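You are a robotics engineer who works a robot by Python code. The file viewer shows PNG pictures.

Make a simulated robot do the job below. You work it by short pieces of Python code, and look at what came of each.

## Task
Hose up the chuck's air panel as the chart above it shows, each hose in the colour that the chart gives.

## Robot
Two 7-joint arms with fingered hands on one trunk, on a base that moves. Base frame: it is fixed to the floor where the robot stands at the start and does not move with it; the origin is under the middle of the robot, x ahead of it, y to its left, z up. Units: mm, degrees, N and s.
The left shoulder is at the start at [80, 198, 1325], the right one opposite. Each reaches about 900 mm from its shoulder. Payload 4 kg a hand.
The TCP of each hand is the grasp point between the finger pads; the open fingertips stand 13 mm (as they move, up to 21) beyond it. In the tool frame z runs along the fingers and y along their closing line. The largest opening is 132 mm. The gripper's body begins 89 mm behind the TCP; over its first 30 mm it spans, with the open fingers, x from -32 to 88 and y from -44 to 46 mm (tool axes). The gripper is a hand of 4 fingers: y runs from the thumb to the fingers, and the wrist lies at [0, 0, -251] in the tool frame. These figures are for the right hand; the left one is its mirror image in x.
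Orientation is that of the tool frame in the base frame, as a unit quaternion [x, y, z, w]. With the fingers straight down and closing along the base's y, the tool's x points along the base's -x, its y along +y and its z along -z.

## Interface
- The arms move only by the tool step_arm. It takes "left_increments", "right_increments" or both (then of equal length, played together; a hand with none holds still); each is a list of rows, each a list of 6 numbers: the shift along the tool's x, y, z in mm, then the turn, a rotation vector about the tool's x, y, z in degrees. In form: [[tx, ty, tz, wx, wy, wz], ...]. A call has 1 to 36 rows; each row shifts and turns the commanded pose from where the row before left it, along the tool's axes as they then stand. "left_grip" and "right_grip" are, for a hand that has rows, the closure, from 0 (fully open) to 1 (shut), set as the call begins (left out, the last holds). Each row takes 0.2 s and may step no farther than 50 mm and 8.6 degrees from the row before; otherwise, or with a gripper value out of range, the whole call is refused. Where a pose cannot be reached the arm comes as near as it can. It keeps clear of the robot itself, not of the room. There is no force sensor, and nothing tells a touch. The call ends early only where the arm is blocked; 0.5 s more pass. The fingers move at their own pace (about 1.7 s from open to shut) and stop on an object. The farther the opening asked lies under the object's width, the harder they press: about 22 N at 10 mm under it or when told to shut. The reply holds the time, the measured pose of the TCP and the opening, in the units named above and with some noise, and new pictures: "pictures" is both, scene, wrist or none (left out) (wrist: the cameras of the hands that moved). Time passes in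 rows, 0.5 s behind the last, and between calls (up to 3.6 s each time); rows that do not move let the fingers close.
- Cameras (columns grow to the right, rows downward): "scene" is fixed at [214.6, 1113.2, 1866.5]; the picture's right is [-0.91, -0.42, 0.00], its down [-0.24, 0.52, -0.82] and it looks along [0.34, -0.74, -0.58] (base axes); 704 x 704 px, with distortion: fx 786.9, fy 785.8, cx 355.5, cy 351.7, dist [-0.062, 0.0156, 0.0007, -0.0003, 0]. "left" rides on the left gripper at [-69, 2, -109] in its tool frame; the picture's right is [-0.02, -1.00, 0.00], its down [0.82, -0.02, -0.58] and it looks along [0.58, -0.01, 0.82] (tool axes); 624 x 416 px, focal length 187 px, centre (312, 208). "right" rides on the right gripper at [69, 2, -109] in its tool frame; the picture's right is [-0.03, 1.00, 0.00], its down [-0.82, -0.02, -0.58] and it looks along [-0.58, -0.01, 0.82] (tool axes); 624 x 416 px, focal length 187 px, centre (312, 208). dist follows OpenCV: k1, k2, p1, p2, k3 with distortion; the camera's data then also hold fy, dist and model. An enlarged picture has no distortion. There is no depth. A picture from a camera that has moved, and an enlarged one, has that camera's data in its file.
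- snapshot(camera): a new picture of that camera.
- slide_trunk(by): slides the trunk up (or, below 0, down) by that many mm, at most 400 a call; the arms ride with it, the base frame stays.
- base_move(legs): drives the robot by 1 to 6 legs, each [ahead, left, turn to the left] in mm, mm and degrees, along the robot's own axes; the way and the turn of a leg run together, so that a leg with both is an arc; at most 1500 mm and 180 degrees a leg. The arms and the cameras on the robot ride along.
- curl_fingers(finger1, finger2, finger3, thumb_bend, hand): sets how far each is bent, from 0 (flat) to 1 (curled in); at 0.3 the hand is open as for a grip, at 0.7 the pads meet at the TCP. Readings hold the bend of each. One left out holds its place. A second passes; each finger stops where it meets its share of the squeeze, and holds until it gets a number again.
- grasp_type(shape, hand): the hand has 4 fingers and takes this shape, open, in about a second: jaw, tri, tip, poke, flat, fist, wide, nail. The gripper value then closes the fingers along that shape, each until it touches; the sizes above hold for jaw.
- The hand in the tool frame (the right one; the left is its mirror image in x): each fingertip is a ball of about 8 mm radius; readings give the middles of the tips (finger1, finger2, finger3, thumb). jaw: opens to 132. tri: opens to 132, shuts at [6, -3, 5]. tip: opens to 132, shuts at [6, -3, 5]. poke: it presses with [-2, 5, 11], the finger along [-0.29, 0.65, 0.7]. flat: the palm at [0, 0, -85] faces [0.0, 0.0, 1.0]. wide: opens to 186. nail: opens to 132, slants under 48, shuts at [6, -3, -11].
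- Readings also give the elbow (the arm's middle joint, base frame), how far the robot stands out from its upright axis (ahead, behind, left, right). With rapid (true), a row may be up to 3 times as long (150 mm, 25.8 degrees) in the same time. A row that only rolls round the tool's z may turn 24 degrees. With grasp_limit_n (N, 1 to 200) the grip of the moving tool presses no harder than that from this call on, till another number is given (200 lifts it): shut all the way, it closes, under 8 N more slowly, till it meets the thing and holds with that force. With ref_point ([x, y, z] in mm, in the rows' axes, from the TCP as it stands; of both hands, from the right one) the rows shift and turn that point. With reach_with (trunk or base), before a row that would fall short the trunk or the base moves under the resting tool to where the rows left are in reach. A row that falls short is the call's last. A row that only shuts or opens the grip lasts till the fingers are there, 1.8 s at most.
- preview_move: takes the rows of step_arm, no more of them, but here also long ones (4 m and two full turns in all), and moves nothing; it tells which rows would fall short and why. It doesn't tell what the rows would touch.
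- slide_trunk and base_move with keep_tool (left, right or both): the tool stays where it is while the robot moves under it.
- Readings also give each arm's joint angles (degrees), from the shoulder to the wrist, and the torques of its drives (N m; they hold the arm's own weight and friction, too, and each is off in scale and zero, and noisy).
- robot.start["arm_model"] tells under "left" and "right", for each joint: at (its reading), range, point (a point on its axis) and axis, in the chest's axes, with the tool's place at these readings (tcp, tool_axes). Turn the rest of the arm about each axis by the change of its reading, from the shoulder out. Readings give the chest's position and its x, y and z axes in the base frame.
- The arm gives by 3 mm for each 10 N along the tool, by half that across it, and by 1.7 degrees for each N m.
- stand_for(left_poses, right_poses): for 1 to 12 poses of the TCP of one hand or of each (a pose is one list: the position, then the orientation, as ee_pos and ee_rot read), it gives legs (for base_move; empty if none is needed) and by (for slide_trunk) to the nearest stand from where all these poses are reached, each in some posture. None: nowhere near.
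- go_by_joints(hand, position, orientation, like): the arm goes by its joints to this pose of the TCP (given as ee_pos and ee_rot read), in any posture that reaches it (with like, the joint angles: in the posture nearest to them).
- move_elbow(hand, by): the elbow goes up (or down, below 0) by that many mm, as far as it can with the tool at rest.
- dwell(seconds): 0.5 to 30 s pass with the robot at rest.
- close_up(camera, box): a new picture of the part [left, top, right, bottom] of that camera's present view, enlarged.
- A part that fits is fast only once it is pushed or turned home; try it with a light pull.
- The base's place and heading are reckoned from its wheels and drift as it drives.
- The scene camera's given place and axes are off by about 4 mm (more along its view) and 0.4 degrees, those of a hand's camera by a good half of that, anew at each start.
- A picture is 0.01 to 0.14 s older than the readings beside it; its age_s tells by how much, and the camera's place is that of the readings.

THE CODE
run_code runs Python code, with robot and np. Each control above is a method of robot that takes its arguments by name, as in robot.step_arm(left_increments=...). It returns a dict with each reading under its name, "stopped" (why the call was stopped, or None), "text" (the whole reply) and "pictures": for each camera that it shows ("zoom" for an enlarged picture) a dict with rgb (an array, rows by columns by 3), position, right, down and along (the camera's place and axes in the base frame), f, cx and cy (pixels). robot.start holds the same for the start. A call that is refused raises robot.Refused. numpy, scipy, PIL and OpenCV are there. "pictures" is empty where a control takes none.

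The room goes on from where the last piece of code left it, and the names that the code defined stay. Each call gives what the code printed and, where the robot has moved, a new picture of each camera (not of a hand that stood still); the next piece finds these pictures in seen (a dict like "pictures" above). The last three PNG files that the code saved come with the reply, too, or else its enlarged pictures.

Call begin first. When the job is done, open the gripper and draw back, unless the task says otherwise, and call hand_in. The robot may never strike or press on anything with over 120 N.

Request:
begin()

```text
The code runs in /workdir/runs/start0.
time_s: 0.0
left_ee_pos: [392.5, 331.3, 986.8]
left_ee_rot: [0.0, 1.0, 0.0, 0.0]
left_width: 132.0
left_shape: jaw
left_bend: [0.3, 0.3, 0.3, 0.3]
left_fingertips: [[-18.4, 74.1, 5.7], [18.4, 74.1, 4.9], [18.0, -73.4, 5.4], [-17.8, -74.3, 5.2]]
left_joint angles: [23.2, -39.6, 95.1, 61.9, 71.4, -161.0, 138.2]
left_joint torques: [0.18, 6.66, 12.53, 6.47, 0.2, 0.15, 0.12]
left_elbow: [126.1, 217.2, 1132.6]
right_ee_pos: [384.2, -54.9, 986.9]
right_ee_rot: [0.0, 1.0, 0.0, 0.0]
right_width: 131.7
right_shape: jaw
right_bend: [0.3, 0.3, 0.3, 0.3]
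right_fingertips: [[18.3, 73.8, 4.9], [-18.3, 74.4, 5.2], [-18.2, -74.5, 4.8], [18.1, -74.0, 4.5]]
right_joint angles: [-25.1, -40.1, 93.9, 64.2, 105.8, 163.9, 40.9]
right_joint torques: [0.59, 6.12, 17.75, 4.15, -0.05, 0.16, -0.1]
right_elbow: [124.7, -175.6, 1124.7]
trunk travel left (down, up): [-735.0, 105.0]
robot x, y, heading: [-0.4, 2.0, -0.1]
stands out: [488.0, 275.0, 415.0, 318.0]
chest position: [2.1, 0.5, 1325.8]
chest axes: [[1.0, 0.0, -0.0012], [0.0, 1.0, -0.0005], [0.0012, 0.0005, 1.0]]
at 0 s; pictures: scene, right, left
```

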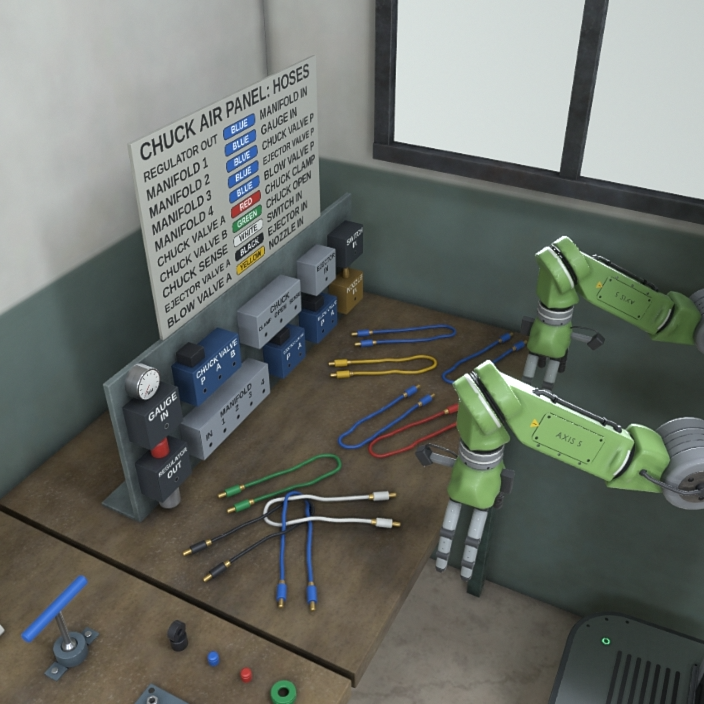

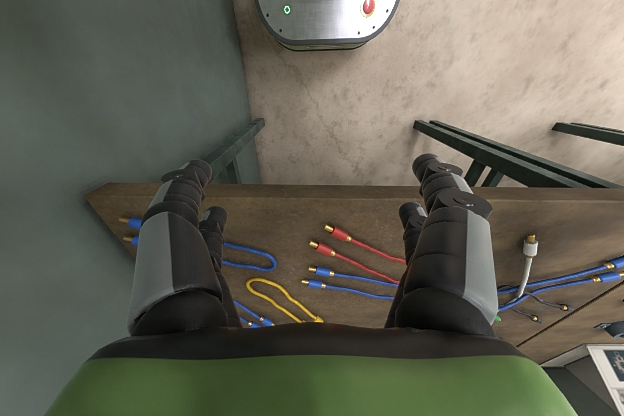

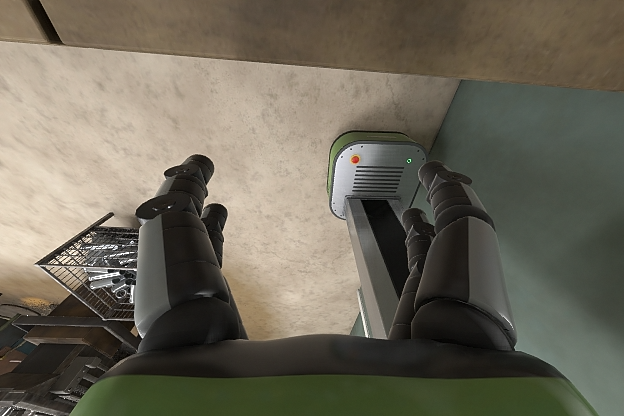

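```python
import numpy as np, json
from PIL import Image
print(robot.start.keys())
for k,v in robot.start.items():
    if k not in('pictures','text'): print(k,v)
for c,p in robot.start['pictures'].items():
    print(c,{k:v for k,v in p.items() if k!='rgb'})
r=robot.close_up(camera='scene',box=[110,40,370,340])
r=robot.close_up(camera='scene',box=[90,300,310,530])
r=robot.close_up(camera='scene',box=[220,190,400,390])
```

```text
dict_keys(['stopped', 'text', 'time_s', 'left_ee_pos', 'left_ee_rot', 'left_width', 'left_shape', 'left_bend', 'left_fingertips', 'left_joint angles', 'left_joint torques', 'left_elbow', 'right_ee_pos', 'right_ee_rot', 'right_width', 'right_shape', 'right_bend', 'right_fingertips', 'right_joint angles', 'right_joint torques', 'right_elbow', 'trunk travel left (down, up)', 'robot x, y, heading', 'stands out', 'chest position', 'chest axes', 'pictures', 'arm_model'])
stopped None
time_s 0.0
left_ee_pos [392.5, 331.3, 986.8]
left_ee_rot [0.0, 1.0, 0.0, 0.0]
left_width 132.0
left_shape jaw
left_bend [0.3, 0.3, 0.3, 0.3]
left_fingertips [[-18.4, 74.1, 5.7], [18.4, 74.1, 4.9], [18.0, -73.4, 5.4], [-17.8, -74.3, 5.2]]
left_joint angles [23.2, -39.6, 95.1, 61.9, 71.4, -161.0, 138.2]
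left_joint torques [0.18, 6.66, 12.53, 6.47, 0.2, 0.15, 0.12]
left_elbow [126.1, 217.2, 1132.6]
right_ee_pos [384.2, -54.9, 986.9]
right_ee_rot [0.0, 1.0, 0.0, 0.0]
right_width 131.7
right_shape jaw
right_bend [0.3, 0.3, 0.3, 0.3]
right_fingertips [[18.3, 73.8, 4.9], [-18.3, 74.4, 5.2], [-18.2, -74.5, 4.8], [18.1, -74.0, 4.5]]
right_joint angles [-25.1, -40.1, 93.9, 64.2, 105.8, 163.9, 40.9]
right_joint torques [0.59, 6.12, 17.75, 4.15, -0.05, 0.16, -0.1]
right_elbow [124.7, -175.6, 1124.7]
trunk travel left (down, up) [-735.0, 105.0]
robot x, y, heading [-0.4, 2.0, -0.1]
stands out [488.0, 275.0, 415.0, 318.0]
chest position [2.1, 0.5, 1325.8]
chest axes [[1.0, 0.0, -0.0012], [0.0, 1.0, -0.0005], [0.0012, 0.0005, 1.0]]
arm_model {'left': {'at': [23.23, -39.65, 95.14, 61.87, 71.43, -160.95, 138.19], 'range': [[-107.0, 107.0], [-66.0, 124.0], [-26.0, 95.0], [2.0, 147.0], [-164.0, 164.0], [-164.0, 164.0], [-172.0, 172.0]], 'point': [[78.2, 196.8, 100.4], [78.4, 196.9, 0.3], [-19.9, 154.7, -129.1], [126.1, 217.3, -194.4], [221.0, 258.1, -181.4], [390.2, 330.7, -85.8], [390.3, 330.8, -155.8]], 'axis': [[-0.0012, -0.0005, 1.0], [0.3944, -0.9189, 0.0], [0.3944, -0.9189, 0.0], [0.3944, -0.9189, 0.0], [-0.8156, -0.35, -0.4608], [-0.6467, -0.5776, 0.4981], [-0.0021, -0.0013, 1.0]], 'slides': [False, False, False, False, False, False, False], 'tcp': [390.7, 331.0, -337.1], 'tool_axes': [[-1.0, 0.0004, -0.0021], [0.0004, 1.0, 0.0013], [0.0021, 0.0013, -1.0]]}, 'right': {'at': [-25.08, -40.05, 93.93, 64.2, 105.82, 163.87, 40.9], 'range': [[-107.0, 107.0], [-66.0, 124.0], [-26.0, 95.0], [2.0, 147.0], [-164.0, 164.0], [-164.0, 164.0], [-172.0, 172.0]], 'point': [[78.2, -198.2, 100.2], [78.4, -198.2, 0.1], [-19.4, -243.9, -128.6], [122.8, -177.4, -198.2], [216.2, -133.7, -183.9], [381.9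, -56.1, -86.0], [382.0, -56.1, -156.0]], 'axis': [[0.0012, 0.0005, -1.0], [0.4239, -0.9057, 0.0001], [0.4239, -0.9057, 0.0001], [0.4239, -0.9057, 0.0001], [0.7985, 0.3738, 0.4719], [0.6554, 0.5674, -0.4985], [0.0018, 0.0009, -1.0]], 'slides': [False, False, False, False, False, False, False], 'tcp': [382.3, -55.9, -337.4], 'tool_axes': [[-1.0, 0.0, -0.0018], [0.0, 1.0, 0.0009], [0.0018, 0.0009, -1.0]]}}
scene {'position': array([ 214.6, 1113.2, 1866.5]), 'right': array([-0.907 , -0.4212,  0.    ]), 'down': array([-0.2426,  0.5224, -0.8175]), 'along': array([ 0.3443, -0.7415, -0.5759]), 'f': 786.9, 'cx': 355.5, 'cy': 351.7, 'fy': 785.8, 'dist': array([-0.062 ,  0.0156,  0.0007, -0.0003,  0.    ]), 'model': 'radial', 'age_s': 0.123}
right {'position': array([ 315.7,  -52.7, 1096.9]), 'right': array([ 2.570e-02,  9.997e-01, -1.000e-04]), 'down': array([ 0.8165, -0.0209,  0.5769]), 'along': array([ 0.5767, -0.0149, -0.8169]), 'f': 186.7, 'cx': 312.0, 'cy': 208.0, 'age_s': 0.104}
left {'position': array([ 461.6,  334.3, 1095.4]), 'right': array([ 0.0249, -0.9997, -0.0019]), 'down': array([-0.8157, -0.0214,  0.578 ]), 'along': array([-0.5779, -0.0128, -0.816 ]), 'f': 186.7, 'cx': 312.0, 'cy': 208.0, 'age_s': 0.116}
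at 0 s; pictures: 002_zoom.png, 003_zoom.png, 004_zoom.png
```

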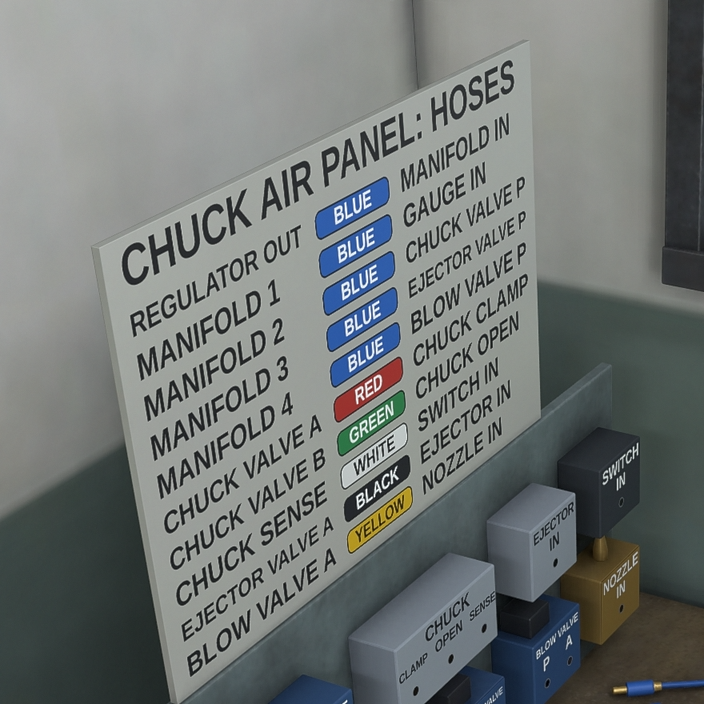

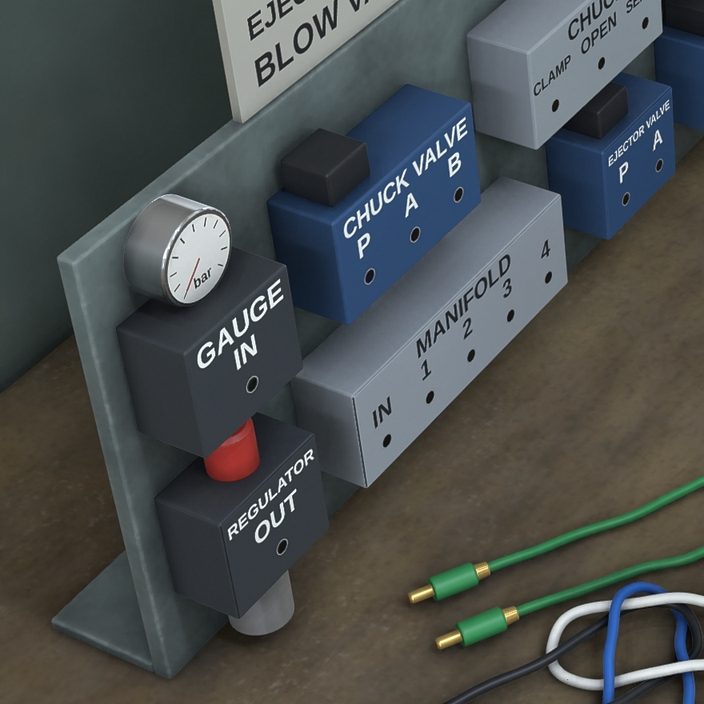

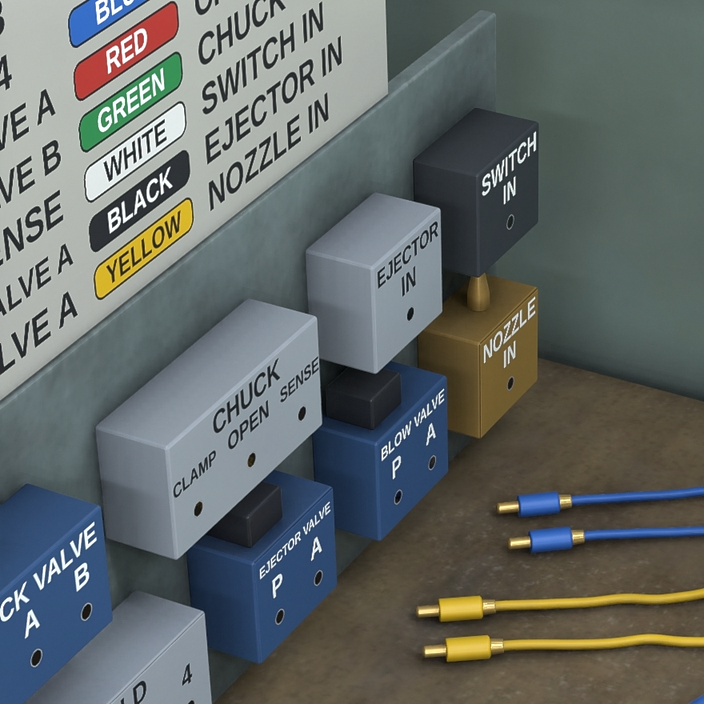

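```python
r=robot.close_up(camera='scene',box=[320,280,560,520])
r=robot.close_up(camera='scene',box=[170,420,410,660])
r=robot.close_up(camera='right',box=[100,150,624,416])
```

```text
at 0 s; pictures: 005_zoom.png, 006_zoom.png, 007_zoom.png
```

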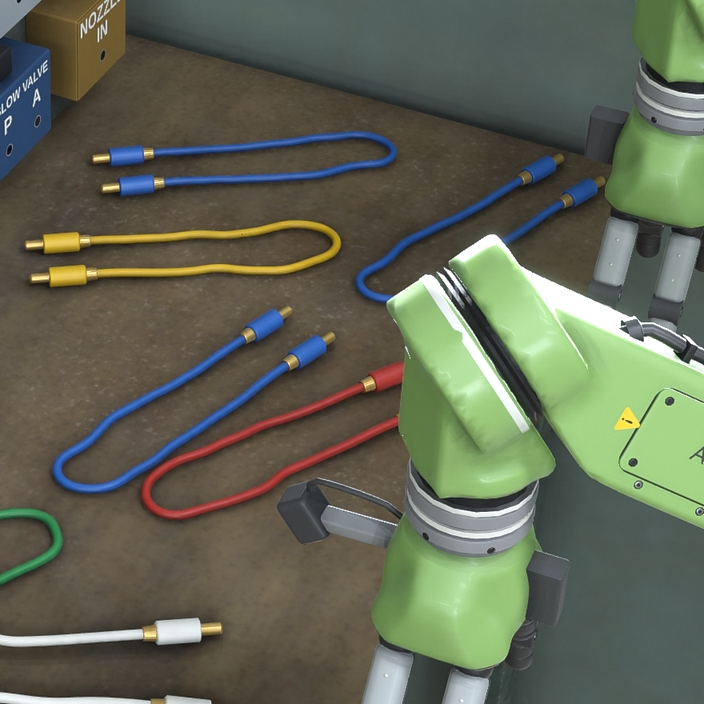

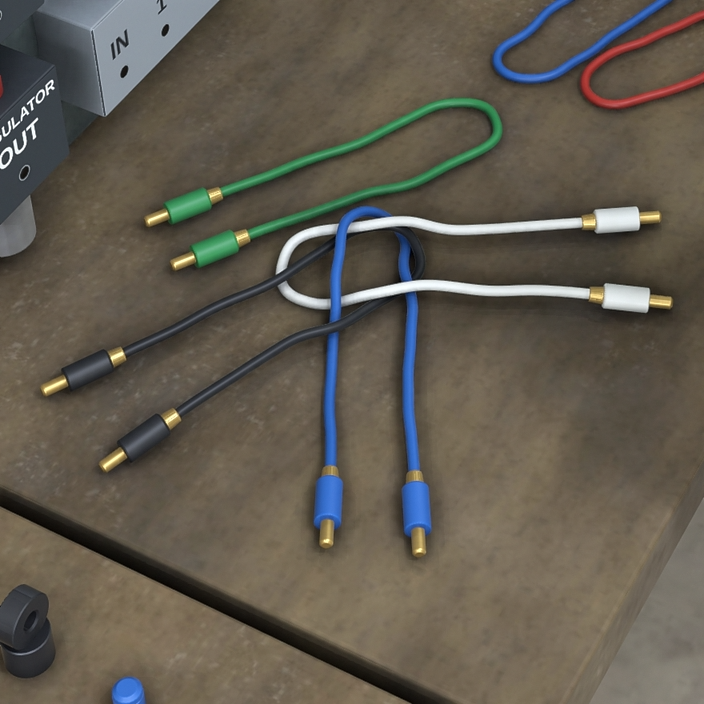

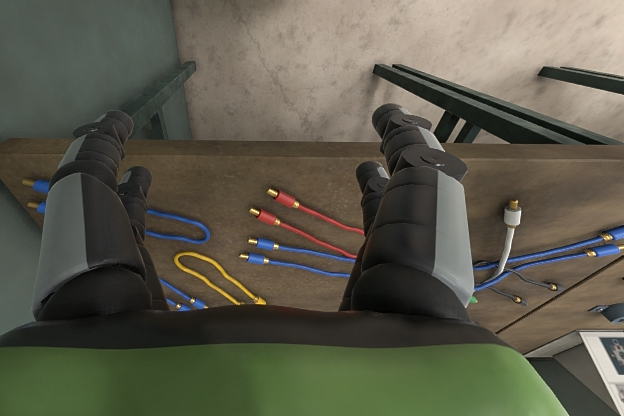

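```python
import time, cv2, os
print(os.getcwd(), os.listdir('.'))
lib = r'''
import numpy as np, cv2, time
from PIL import Image, ImageDraw
from scipy.spatial.transform import Rotation as Rot
from scipy.optimize import least_squares
np.set_printoptions(precision=2, suppress=True, linewidth=160)
def U(v):
    v=np.array(v,float); return v/np.linalg.norm(v)
def ray(p,u,v):
    f=p['f']; fy=p.get('fy',f) or f
    if p.get('dist') is not None:
        K=np.array([[f,0,p['cx']],[0,fy,p['cy']],[0,0,1.]])
        x,y=cv2.undistortPoints(np.array([[[u,v]]],float),K,np.array(p['dist'],float))[0,0]
    else:
        x=(u-p['cx'])/f; y=(v-p['cy'])/fy
    d=x*np.array(p['right'])+y*np.array(p['down'])+np.array(p['along'])
    return np.array(p['position'],float),U(d)
def proj(p,X):
    d=np.array(X,float)-p['position']
    z=d@p['along']; x=d@p['right']/z; y=d@p['down']/z
    f=p['f']; fy=p.get('fy',f) or f
    if p.get('dist') is not None:
        k1,k2,p1,p2,k3=p['dist']; r2=x*x+y*y; s=1+k1*r2+k2*r2*r2+k3*r2**3
        x,y=x*s+2*p1*x*y+p2*(r2+2*x*x), y*s+p1*(r2+2*y*y)+2*p2*x*y
    return np.array([f*x+p['cx'],fy*y+p['cy']]).T
def tri(rays):
    A=np.zeros((3,3)); b=np.zeros(3)
    for o,d in rays:
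        M=np.eye(3)-np.outer(d,d); A+=M; b+=M@o
    X=np.linalg.solve(A,b)
    return X,np.array([np.linalg.norm(np.cross(X-o,d)) for o,d in rays])
def onz(p,u,v,z):
    o,d=ray(p,u,v); return o+d*(z-o[2])/d[2]
def onplane(p,u,v,P0,n):
    o,d=ray(p,u,v); return o+d*((np.array(P0)-o)@n)/(d@n)
'''
open('lib.py','w').write(lib); exec(lib)
S0=robot.start['pictures']['scene']; R0=robot.start['pictures']['right']
zs=robot.close_up(camera='scene',box=[320,280,560,520])['pictures']['zoom']
print({k:v for k,v in zs.items() if k!='rgb'})
for a,b in [((291,310),(309,269)),((334,335),(301,282)),((26,244),(322,320))]:
    print(tri([ray(zs,*a),ray(R0,*b)]))
for a,b in [((291,310),(301,282)),((334,335),(309,269)),((562,157),(124,238)),((604,180),(120,219))]:
    print(tri([ray(zs,*a),ray(R0,*b)]))
```

```text
/workdir/runs/start0 ['now.json', '.link', '.new', '.mark', '.shown', 'printed.txt', 'pics']
{'position': array([ 214.6, 1113.2, 1866.5]), 'right': array([-0.91, -0.42,  0.  ]), 'down': array([-0.24,  0.52, -0.82]), 'along': array([ 0.34, -0.74, -0.58]), 'f': 2291.1, 'cx': 103.9, 'cy': 210.1, 'age_s': 0.123}
(array([617.55, -71.95, 888.45]), array([14.58, 14.58]))
(array([594.79, -73.68, 903.39]), array([10.35, 10.35]))
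(array([812.64, -49.14, 895.18]), array([18., 18.]))
(array([626.16, -81.55, 894.98]), array([1.19, 1.19]))
(array([588.4 , -65.74, 895.87]), array([2., 2.]))
(array([ 507.5 , -342.11,  895.78]), array([2.74, 2.74]))
(array([ 469.83, -322.31,  897.95]), array([2.58, 2.58]))
at 0 s; pictures: 008_zoom.png
```

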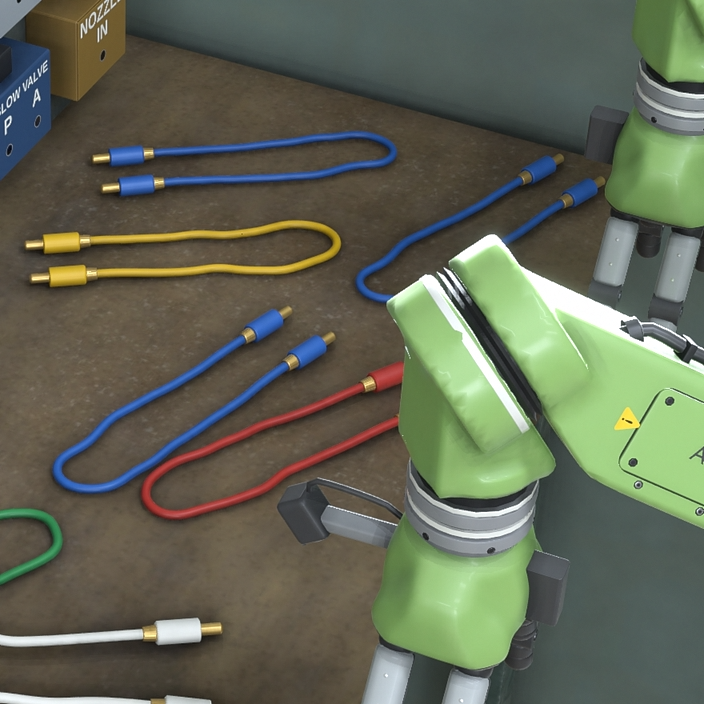

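```python
def ortho(p,z,x0,x1,y0,y1,s=1.0,grid=50):
    # top view: x up, y left
    H=int((x1-x0)*s); W=int((y1-y0)*s)
    rr,cc=np.mgrid[0:H,0:W]
    X=np.stack([x1-rr/s,y1-cc/s,np.full(rr.shape,float(z))],-1).reshape(-1,3)
    uv=proj(p,X).reshape(H,W,2).astype(np.float32)
    bad=((X-p['position'])@p['along']<1).reshape(H,W); uv[bad]=-10
    im=cv2.remap(np.ascontiguousarray(p['rgb']),uv[...,0],uv[...,1],cv2.INTER_CUBIC)
    im=Image.fromarray(im); d=ImageDraw.Draw(im,'RGBA')
    if grid:
        for x in range(int(np.ceil(x0/grid))*grid,int(x1)+1,grid):
            d.line([(0,(x1-x)*s),(W,(x1-x)*s)],fill=(255,255,255,50)); d.text((2,(x1-x)*s),str(x),fill=(255,255,0))
        for y in range(int(np.ceil(y0/grid))*grid,int(y1)+1,grid):
            d.line([((y1-y)*s,0),((y1-y)*s,H)],fill=(255,255,255,50)); d.text(((y1-y)*s+1,2),str(y),fill=(255,255,0))
    return im
ortho(S0,893,350,1150,-550,750,1.0).save('map.png')
for uv in [(103,505),(143,521),(358,672),(0,498),(366,292),(520,335)]:
    print(uv,onz(S0,*uv,888))
```

```text
(103, 505) [998.33 445.59 888.  ]
(143, 521) [913.91 445.79 888.  ]
(358, 672) [473.69 546.87 888.  ]
(0, 498) [1171.47  509.98  888.  ]
(366, 292) [ 882.41 -385.4   888.  ]
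(520, 335) [ 493.74 -360.31  888.  ]
at 0 s; pictures: map.png
```

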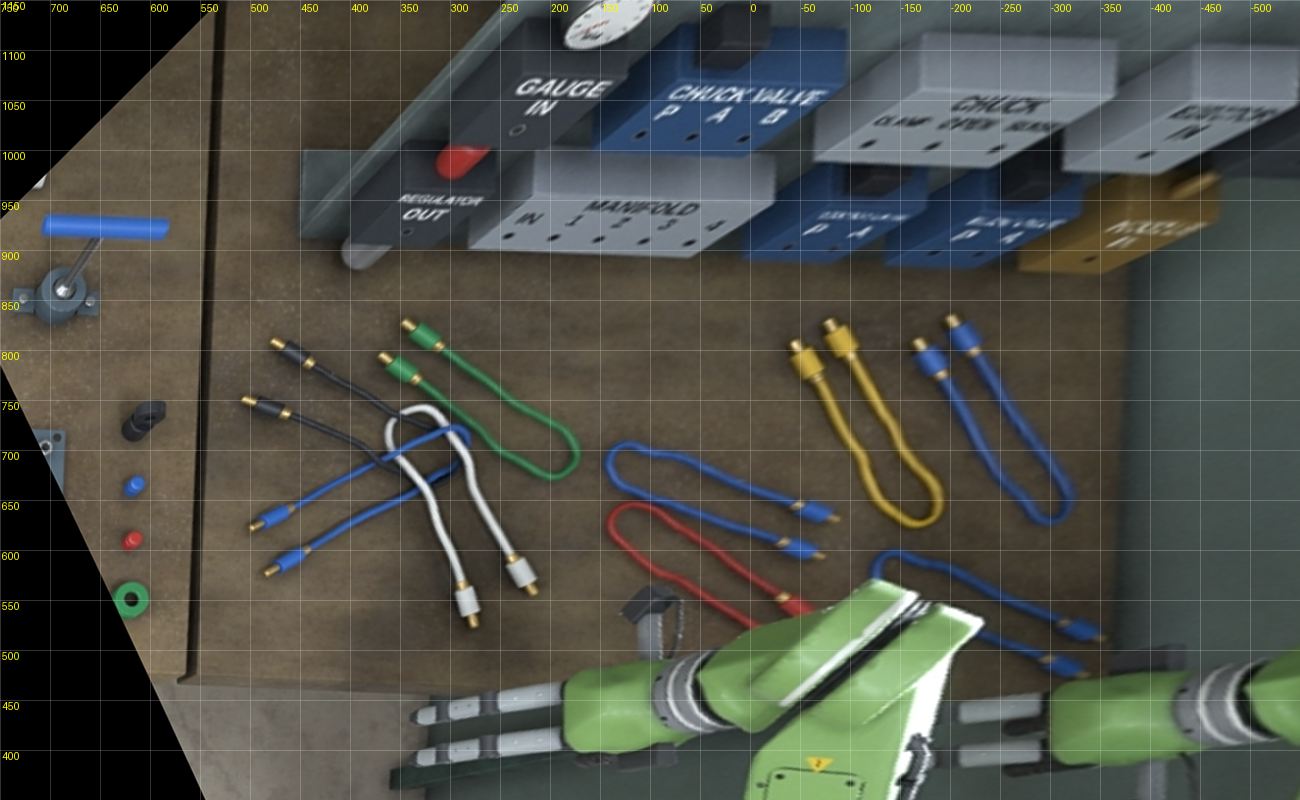

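```python
lib2 = r'''
ST={}
def upd(r):
    for k,v in r.items():
        if k not in ('pictures',): ST[k]=v
    return r
def pose(h):
    return np.array(ST[h+'_ee_pos'],float), Rot.from_quat(ST[h+'_ee_rot']).as_matrix()
def rows_between(p0,R0,p1,R1,step=40,astep=8.0,nmin=1):
    rv=Rot.from_matrix(R0.T@R1).as_rotvec(); ang=np.degrees(np.linalg.norm(rv))
    n=int(max(nmin,np.ceil(np.linalg.norm(p1-p0)/step),np.ceil(ang/astep)))
    rows=[]; R=R0.copy()
    for i in range(n):
        rows.append([float(x) for x in list(R.T@(p1-p0)/n)+list(np.degrees(rv)/n)])
        R=R@Rot.from_rotvec(rv/n).as_matrix()
    return rows
def path_rows(h,wps,step=40,astep=8.0,start=None):
    p,R=start if start is not None else pose(h); rows=[]
    for w in wps:
        p1=np.array(w[0],float) if w[0] is not None else p; R1=w[1] if w[1] is not None else R
        rows+=rows_between(p,R,p1,R1,w[2] if len(w)>2 else step,astep); p,R=p1,R1
    return rows,p,R
def play(h,rows,grip=None,**kw):
    r=None
    for i in range(0,len(rows),36):
        a={h+'_increments':rows[i:i+36]}
        if grip is not None: a[h+'_grip']=float(grip)
        r=upd(robot.step_arm(**a,**kw))
        if r['stopped']:
            print('STOPPED',r['stopped']); break
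    return r
def perr(h,p,R):
    q,Q=pose(h); return q-p, np.degrees(Rot.from_matrix(Q@R.T).as_rotvec())
def go(h,wps,step=40,astep=8.0,grip=None,verbose=True,**kw):
    rows,p,R=path_rows(h,wps,step,astep)
    r=play(h,rows,grip,**kw)
    if verbose: 
        e=perr(h,p,R); print(h,'at',pose(h)[0],'err',e[0],e[1],'w',ST[h+'_width'],'q',ST[h+'_joint angles'])
    return r
def prev(h,wps):
    rows,p,R=path_rows(h,wps,step=150,astep=20)
    return robot.preview_move(**{h+'_increments':rows})['text']
def Rz(a): return Rot.from_euler('z',a,degrees=True).as_matrix()
def Ry(a): return Rot.from_euler('y',a,degrees=True).as_matrix()
def Rx(a): return Rot.from_euler('x',a,degrees=True).as_matrix()
RD=np.diag([-1.,1,-1])
def ori(h,yaw,tilt,cam='back'):
    # fingers tilted by tilt from straight down toward heading yaw; camera behind/below ('back') or ahead/above ('front')
    flip=(h=='left')!=(cam=='front')
    return Rz(yaw)@Ry(-tilt)@RD@(Rz(180) if flip else np.eye(3))
def snap(c):
    r=upd(robot.snapshot(camera=c)); return r['pictures'][c]
def zoom(c,box):
    r=upd(robot.close_up(camera=c,box=[float(b) for b in box])); return r['pictures']['zoom']
def save(p,name):
    (Image.fromarray(p['rgb']) if isinstance(p,dict) else p).save(name)
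AM=robot.start['arm_model']
def fk(h,q,chest=None):
    m=AM[h]; T=np.eye(4); pts=[]
    for i in range(7):
        P=np.array(m['point'][i]); pts.append(T[:3,:3]@P+T[:3,3])
        Rr=Rot.from_rotvec(U(m['axis'][i])*np.radians(q[i]-m['at'][i])).as_matrix()
        Ti=np.eye(4); Ti[:3,:3]=Rr; Ti[:3,3]=P-Rr@P; T=T@Ti
    p=T[:3,:3]@np.array(m['tcp'])+T[:3,3]; R=T[:3,:3]@np.array(m['tool_axes']).T
    cp,cR=chest if chest is not None else (np.array(ST['chest position']),np.array(ST['chest axes']).T)
    return cR@p+cp,cR@R,np.array(pts)@cR.T+cp
'''
open('lib2.py','w').write(lib2); exec(lib2); upd(robot.start)
print(fk('left',ST['left_joint angles']))
print(prev('left',[([420,331,1100],Rz(90)@RD),([450,331,1150],ori('left',0,0))]))
print(prev('left',[([420,331,1100],Rz(-90)@RD),([450,331,1150],ori('left',0,0))]))
```

```text
(array([392.5 , 331.51, 988.2 ]), array([[-1.,  0.,  0.],
       [ 0.,  1.,  0.],
       [-0.,  0., -1.]]), array([[  80.42,  197.35, 1426.01],
       [  80.5 ,  197.4 , 1325.91],
       [ -17.87,  155.23, 1196.55],
       [ 128.09,  217.73, 1131.07],
       [ 223.02,  258.48, 1144.01],
       [ 392.31,  331.01, 1239.5 ],
       [ 392.32,  331.17, 1169.5 ]]))
left hand would fall short: row 1, 2, 3, 4, 5, 6, 7, 8, 9, 10 (row 1: joint 3, 6 at its end (1 is at the shoulder); short by 17.0 mm and 12.0 degrees; no clear posture reaches the last pose from here; it does with the base -141.0 mm ahead and 141.0 to the left; it does with the tool turned by [21.0, -21.0, 0.0] degrees about the base axes; with reach_with the robot looks for a place from which the rows are in reach)
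left fingertips at the last pose, as now bent (base frame): [[432.0, 257.0, 1145.0], [468.0, 257.0, 1145.0], [468.0, 405.0, 1145.0], [432.0, 405.0, 1145.0]]
left hand would fall short: row 1, 2, 3, 4, 5, 6, 7, 8, 9, 10 (row 1: joint 3, 6 at its end (1 is at the shoulder); short by 17.0 mm and 12.0 degrees; no clear posture reaches the last pose from here; it does with the base -141.0 mm ahead and 141.0 to the left; it does with the tool turned by [21.0, -21.0, 0.0] degrees about the base axes; with reach_with the robot looks for a place from which the rows are in reach)
left fingertips at the last pose, as now bent (base frame): [[432.0, 257.0, 1145.0], [468.0, 257.0, 1145.0], [468.0, 405.0, 1145.0], [432.0, 405.0, 1145.0]]
at 0 s; pictures: scene
```

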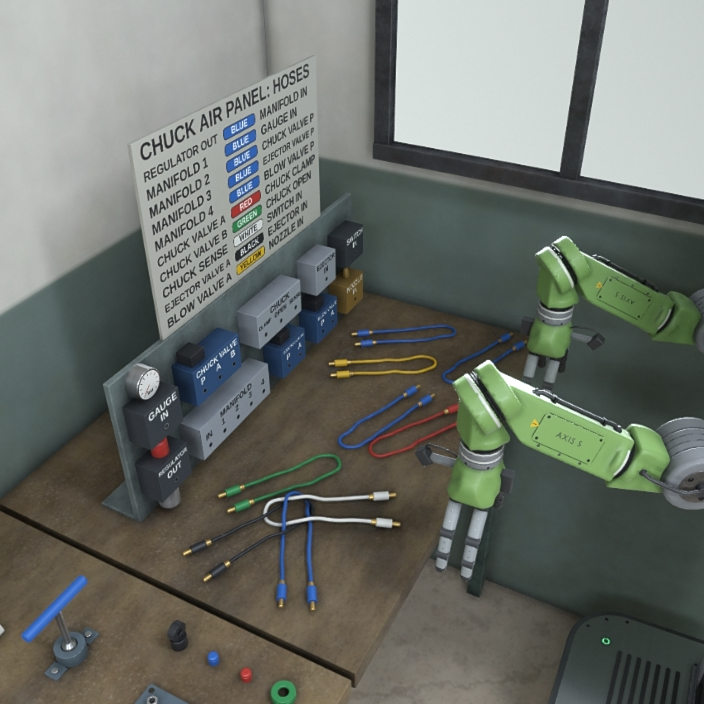

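```python
r=upd(robot.slide_trunk(by=100)); print(r['text'])
ims=[]
for sh in ['tri','tip','nail']:
    r=upd(robot.grasp_type(shape=sh,hand='left')); print(sh,'open',r['left_fingertips'],r['left_bend'],r['left_width'])
    r=play('left',[[0]*6]*2,grip=0.88); r=upd(robot.dwell(seconds=1.5)); print(sh,'0.88',r['left_fingertips'],r['left_bend'],r['left_width'])
    s=snap('scene'); c=proj(s,pose('left')[0]+[0,0,60])
    z=zoom('scene',[c[0]-80,c[1]-80,c[0]+80,c[1]+80]); w=snap('left')
    ims.append(np.vstack([cv2.resize(z['rgb'],(624,624)),w['rgb']]))
Image.fromarray(np.hstack(ims)).save('shapes.png')
```

```text
time_s: 1.8
left_ee_pos: [393.4, 332.0, 1086.6]
left_ee_rot: [0.0, 1.0, 0.0, 0.0]
left_width: 132.0
left_shape: jaw
left_bend: [0.3, 0.3, 0.3, 0.3]
left_fingertips: [[-18.4, 74.1, 5.7], [18.4, 74.1, 4.9], [18.0, -73.4, 5.4], [-17.8, -74.3, 5.2]]
left_joint angles: [23.2, -40.0, 96.2, 61.0, 71.0, -160.5, 137.8]
left_joint torques: [0.1, 6.06, 12.5, 6.22, 0.32, 0.11, 0.17]
left_elbow: [126.1, 217.8, 1231.0]
right_ee_pos: [385.7, -54.5, 1086.6]
right_ee_rot: [0.0, 1.0, 0.0, -0.001]
right_width: 131.7
right_shape: jaw
right_bend: [0.3, 0.3, 0.3, 0.3]
right_fingertips: [[18.3, 73.8, 4.9], [-18.3, 74.4, 5.2], [-18.2, -74.5, 4.8], [18.1, -74.0, 4.5]]
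right_joint angles: [-25.0, -40.0, 94.4, 63.7, 105.4, 164.4, 40.4]
right_joint torques: [0.48, 5.96, 18.31, 3.93, -0.09, 0.2, -0.1]
right_elbow: [126.9, -177.4, 1225.4]
trunk travel left (down, up): [-835.0, 5.0]
robot x, y, heading: [-0.4, 2.0, -0.1]
stands out: [488.0, 275.0, 415.0, 318.0]
chest position: [1.8, -0.2, 1422.8]
chest axes: [[1.0, 0.0, -0.0014], [0.0, 1.0, -0.0005], [0.0014, 0.0005, 1.0]]
tri open [[-18.4, 74.1, 5.7], [18.4, 74.1, 4.9], [18.0, -73.4, 5.4], [-17.8, -74.3, 5.2]] [0.3, 0.3, 0.3, 0.3] 132.0
tri 0.88 [[-18.5, 15.5, 4.7], [18.4, 15.9, 5.6], [17.9, -16.5, 5.2], [-18.2, -16.3, 5.3]] [0.65, 0.65, 0.65, 0.66] 15.3
tip open [[-17.4, 71.6, 5.6], [17.7, 72.7, 6.0], [18.4, -72.0, 5.6], [-17.6, -73.5, 6.2]] [0.31, 0.31, 0.31, 0.32] 123.7
tip 0.88 [[-18.6, 16.5, 5.0], [17.8, 16.1, 5.0], [18.4, -16.2, 6.0], [-17.6, -15.4, 4.9]] [0.65, 0.65, 0.65, 0.65] 15.4
nail open [[-17.9, 71.5, 5.9], [18.2, 72.1, 6.1], [17.3, -71.9, 5.7], [-18.3, -72.6, 5.5]] [0.31, 0.31, 0.31, 0.32] 124.6
nail 0.88 [[-17.5, 15.3, -10.8], [18.3, 16.4, -10.9], [18.0, -16.2, -11.3], [-17.1, -16.3, -10.8]] [0.71, 0.71, 0.71, 0.56] 15.0
at 19 s; pictures: scene, right, left, shapes.png
```

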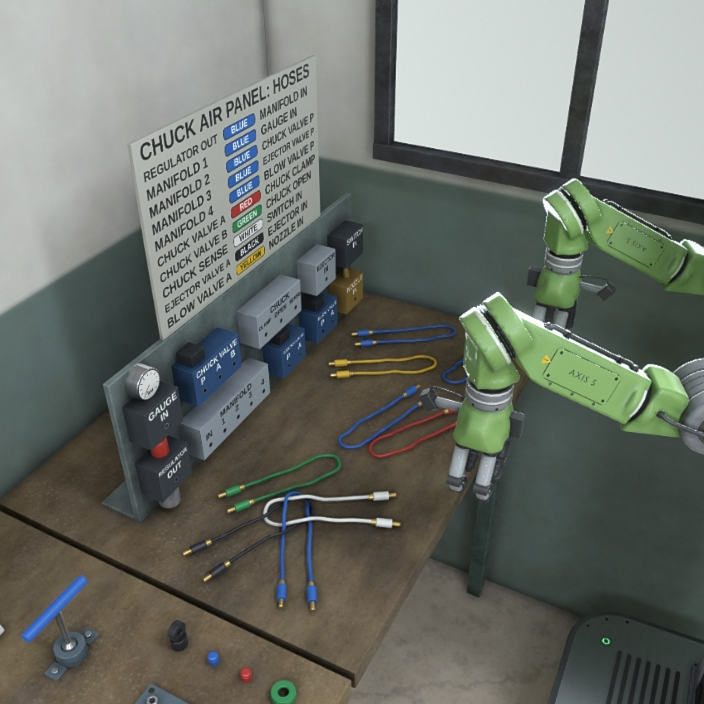

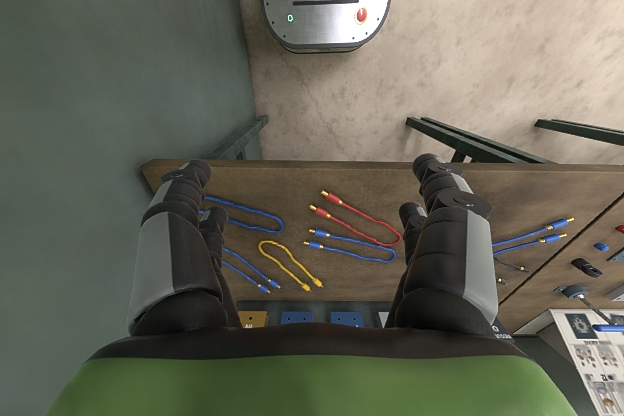

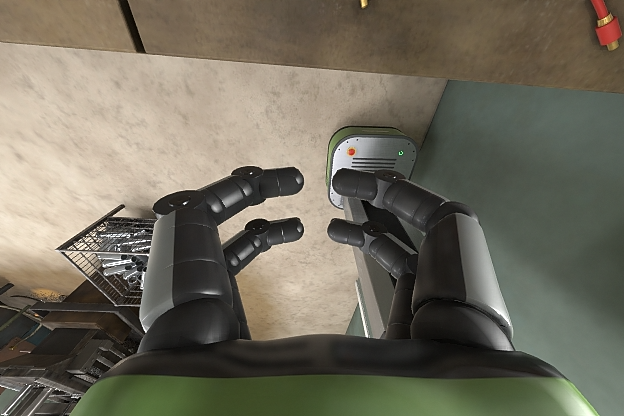

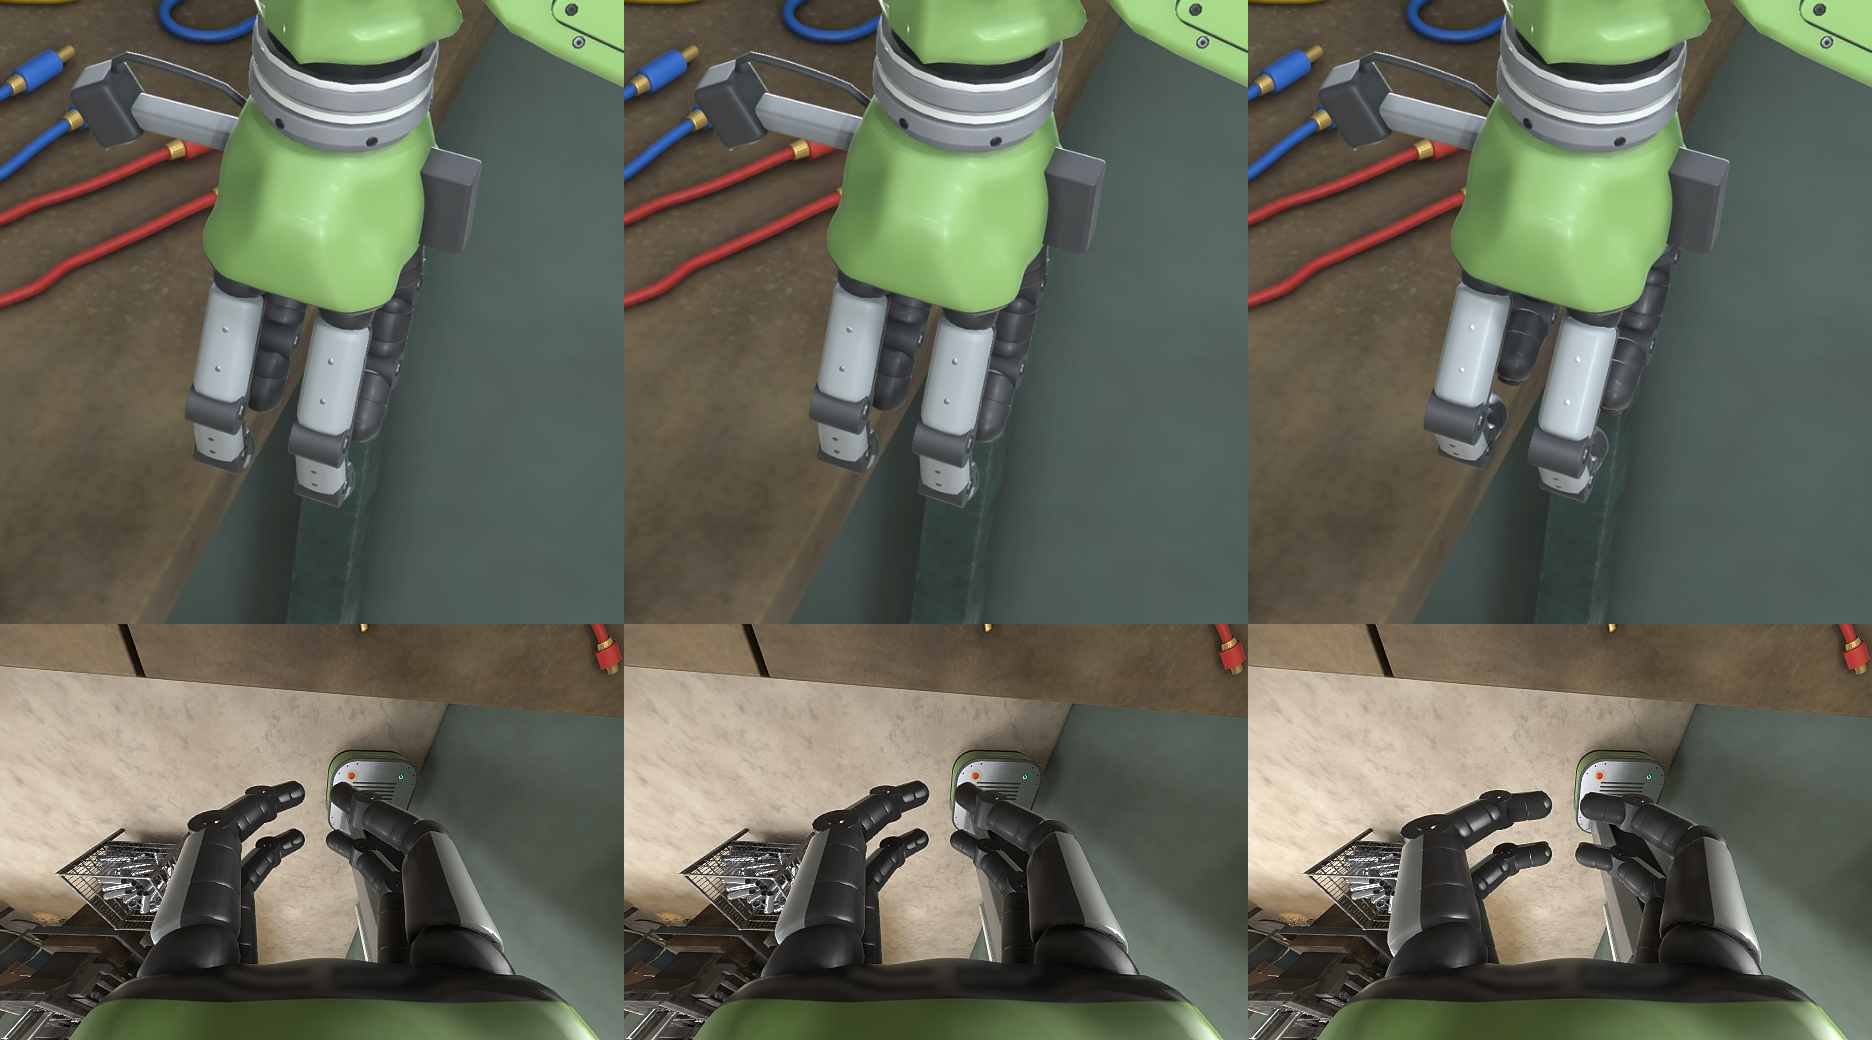

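```python
upd(robot.grasp_type(shape='jaw',hand='left'))
for w in ([([480,331,1090],None),(None,Rz(90)@RD),(None,ori('left',0,0)),([560,331,1180],ori('left',0,45))],
          [([480,331,1090],None),(None,Rz(-90)@RD),(None,ori('left',0,0)),([560,331,1180],ori('left',0,45))],
          [([560,331,1150],ori('left',0,45,'front'))]):
    print(prev('left',w))
```

```text
left hand would fall short: row 4, 5, 6, 7, 8, 9, 10, 11, 12, 13, 14 (row 4: joint 3, 7 at its end (1 is at the shoulder); short by 3.0 mm and 9.0 degrees; another posture of the arm reaches the last pose; with reach_with the robot looks for a place from which the rows are in reach)
left fingertips at the last pose, as now bent (base frame): [[551.0, 257.0, 1163.0], [576.0, 257.0, 1188.0], [576.0, 403.0, 1188.0], [552.0, 403.0, 1162.0]]
every row is in reach
left fingertips at the last pose, as now bent (base frame): [[551.0, 257.0, 1163.0], [576.0, 257.0, 1188.0], [576.0, 403.0, 1188.0], [552.0, 403.0, 1162.0]]
every row is in reach
left fingertips at the last pose, as now bent (base frame): [[576.0, 403.0, 1158.0], [551.0, 403.0, 1133.0], [551.0, 257.0, 1133.0], [577.0, 257.0, 1158.0]]
at 20 s; pictures: scene, left
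```

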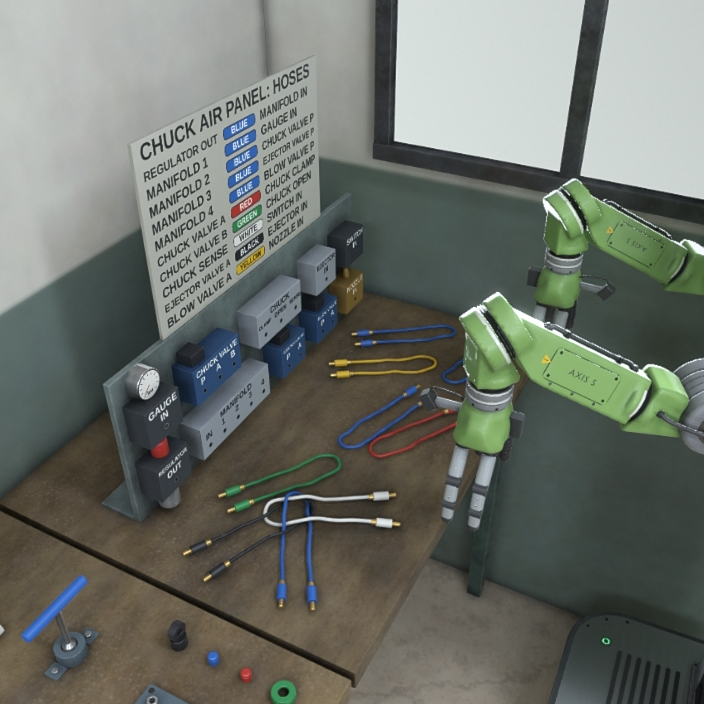

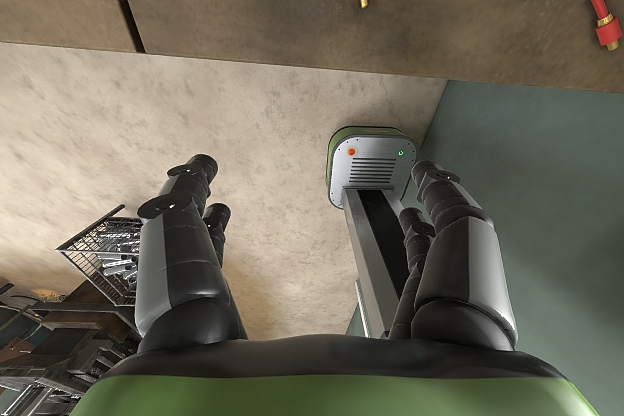

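```python
r=go('left',[([620,331,1200],ori('left',0,65,'front'))])
r=go('right',[([500,-55,1090],ori('right',0,10))])
p=snap('left'); z=zoom('left',[0,0,624,416])
```

```text
left at [ 619.1  330.  1197.2] err [-0.9 -1.  -2.8] [0.04 0.07 0.16] w 131.3 q [23.1, -15.6, 49.8, 95.5, 45.6, -80.7, 94.0]
right at [ 497.5  -55.9 1090.3] err [-2.5 -0.9  0.3] [-0.13  0.24  0.22] w 131.7 q [-20.7, -15.6, 77.5, 59.6, 117.0, 146.9, 49.5]
at 23 s; pictures: scene, right, left, 040_zoom.png
```

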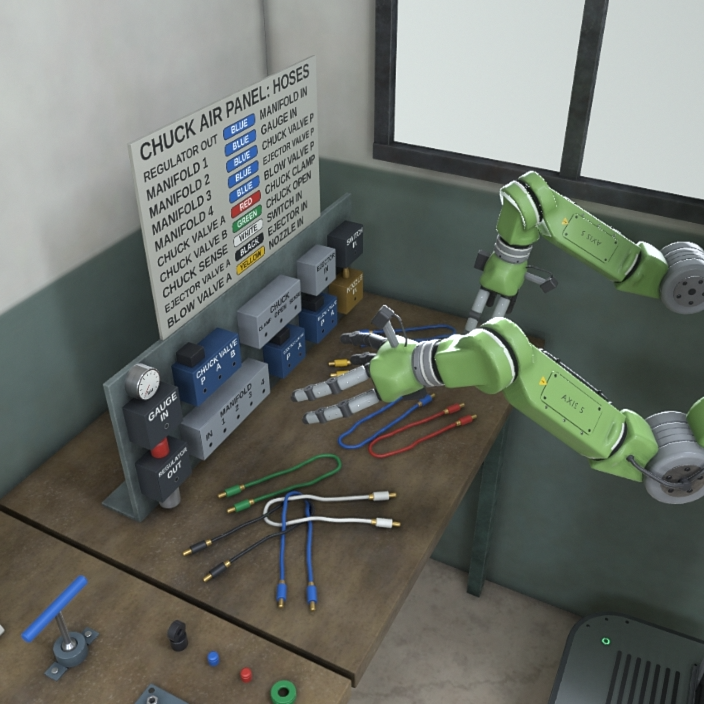

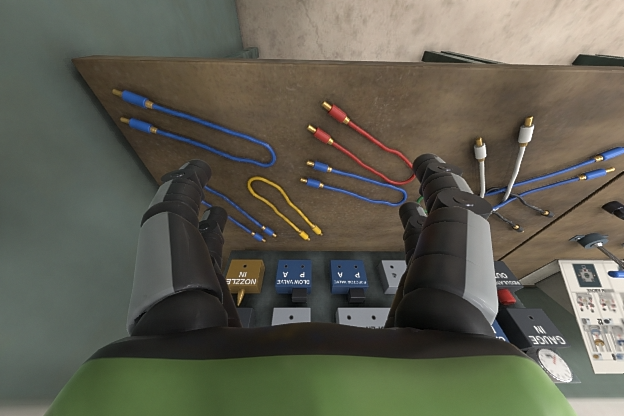

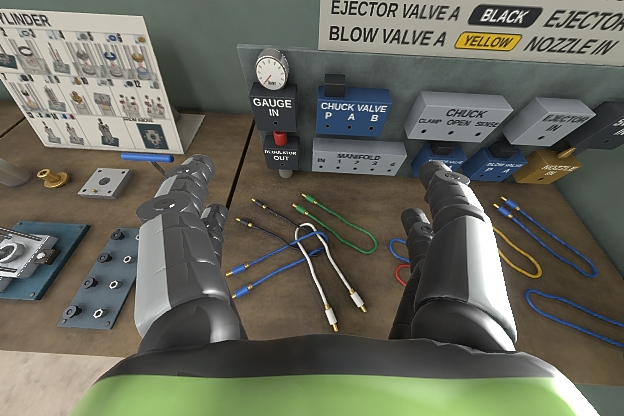

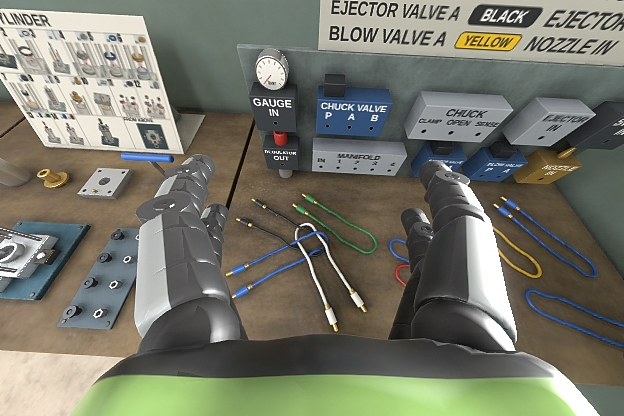

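```python
w=[([560,480,1300],ori('left',45,85,'front'))]
print(prev('left',w))
r=go('left',w)
z=zoom('left',[0,0,312,208]);z=zoom('left',[156,0,468,208]);z=zoom('left',[312,0,624,208])
```

```text
every row is in reach
left fingertips at the last pose, as now bent (base frame): [[513.0, 537.0, 1319.0], [512.0, 534.0, 1283.0], [615.0, 431.0, 1282.0], [619.0, 433.0, 1318.0]]
left at [ 561.3  479.8 1300.8] err [ 1.3 -0.2  0.8] [ 0.08  0.12 -0.23] w 131.3 q [18.9, -15.4, 48.4, 101.7, -14.9, -64.2, 129.8]
at 25 s; pictures: scene, left, 044_zoom.png, 045_zoom.png, 046_zoom.png
```

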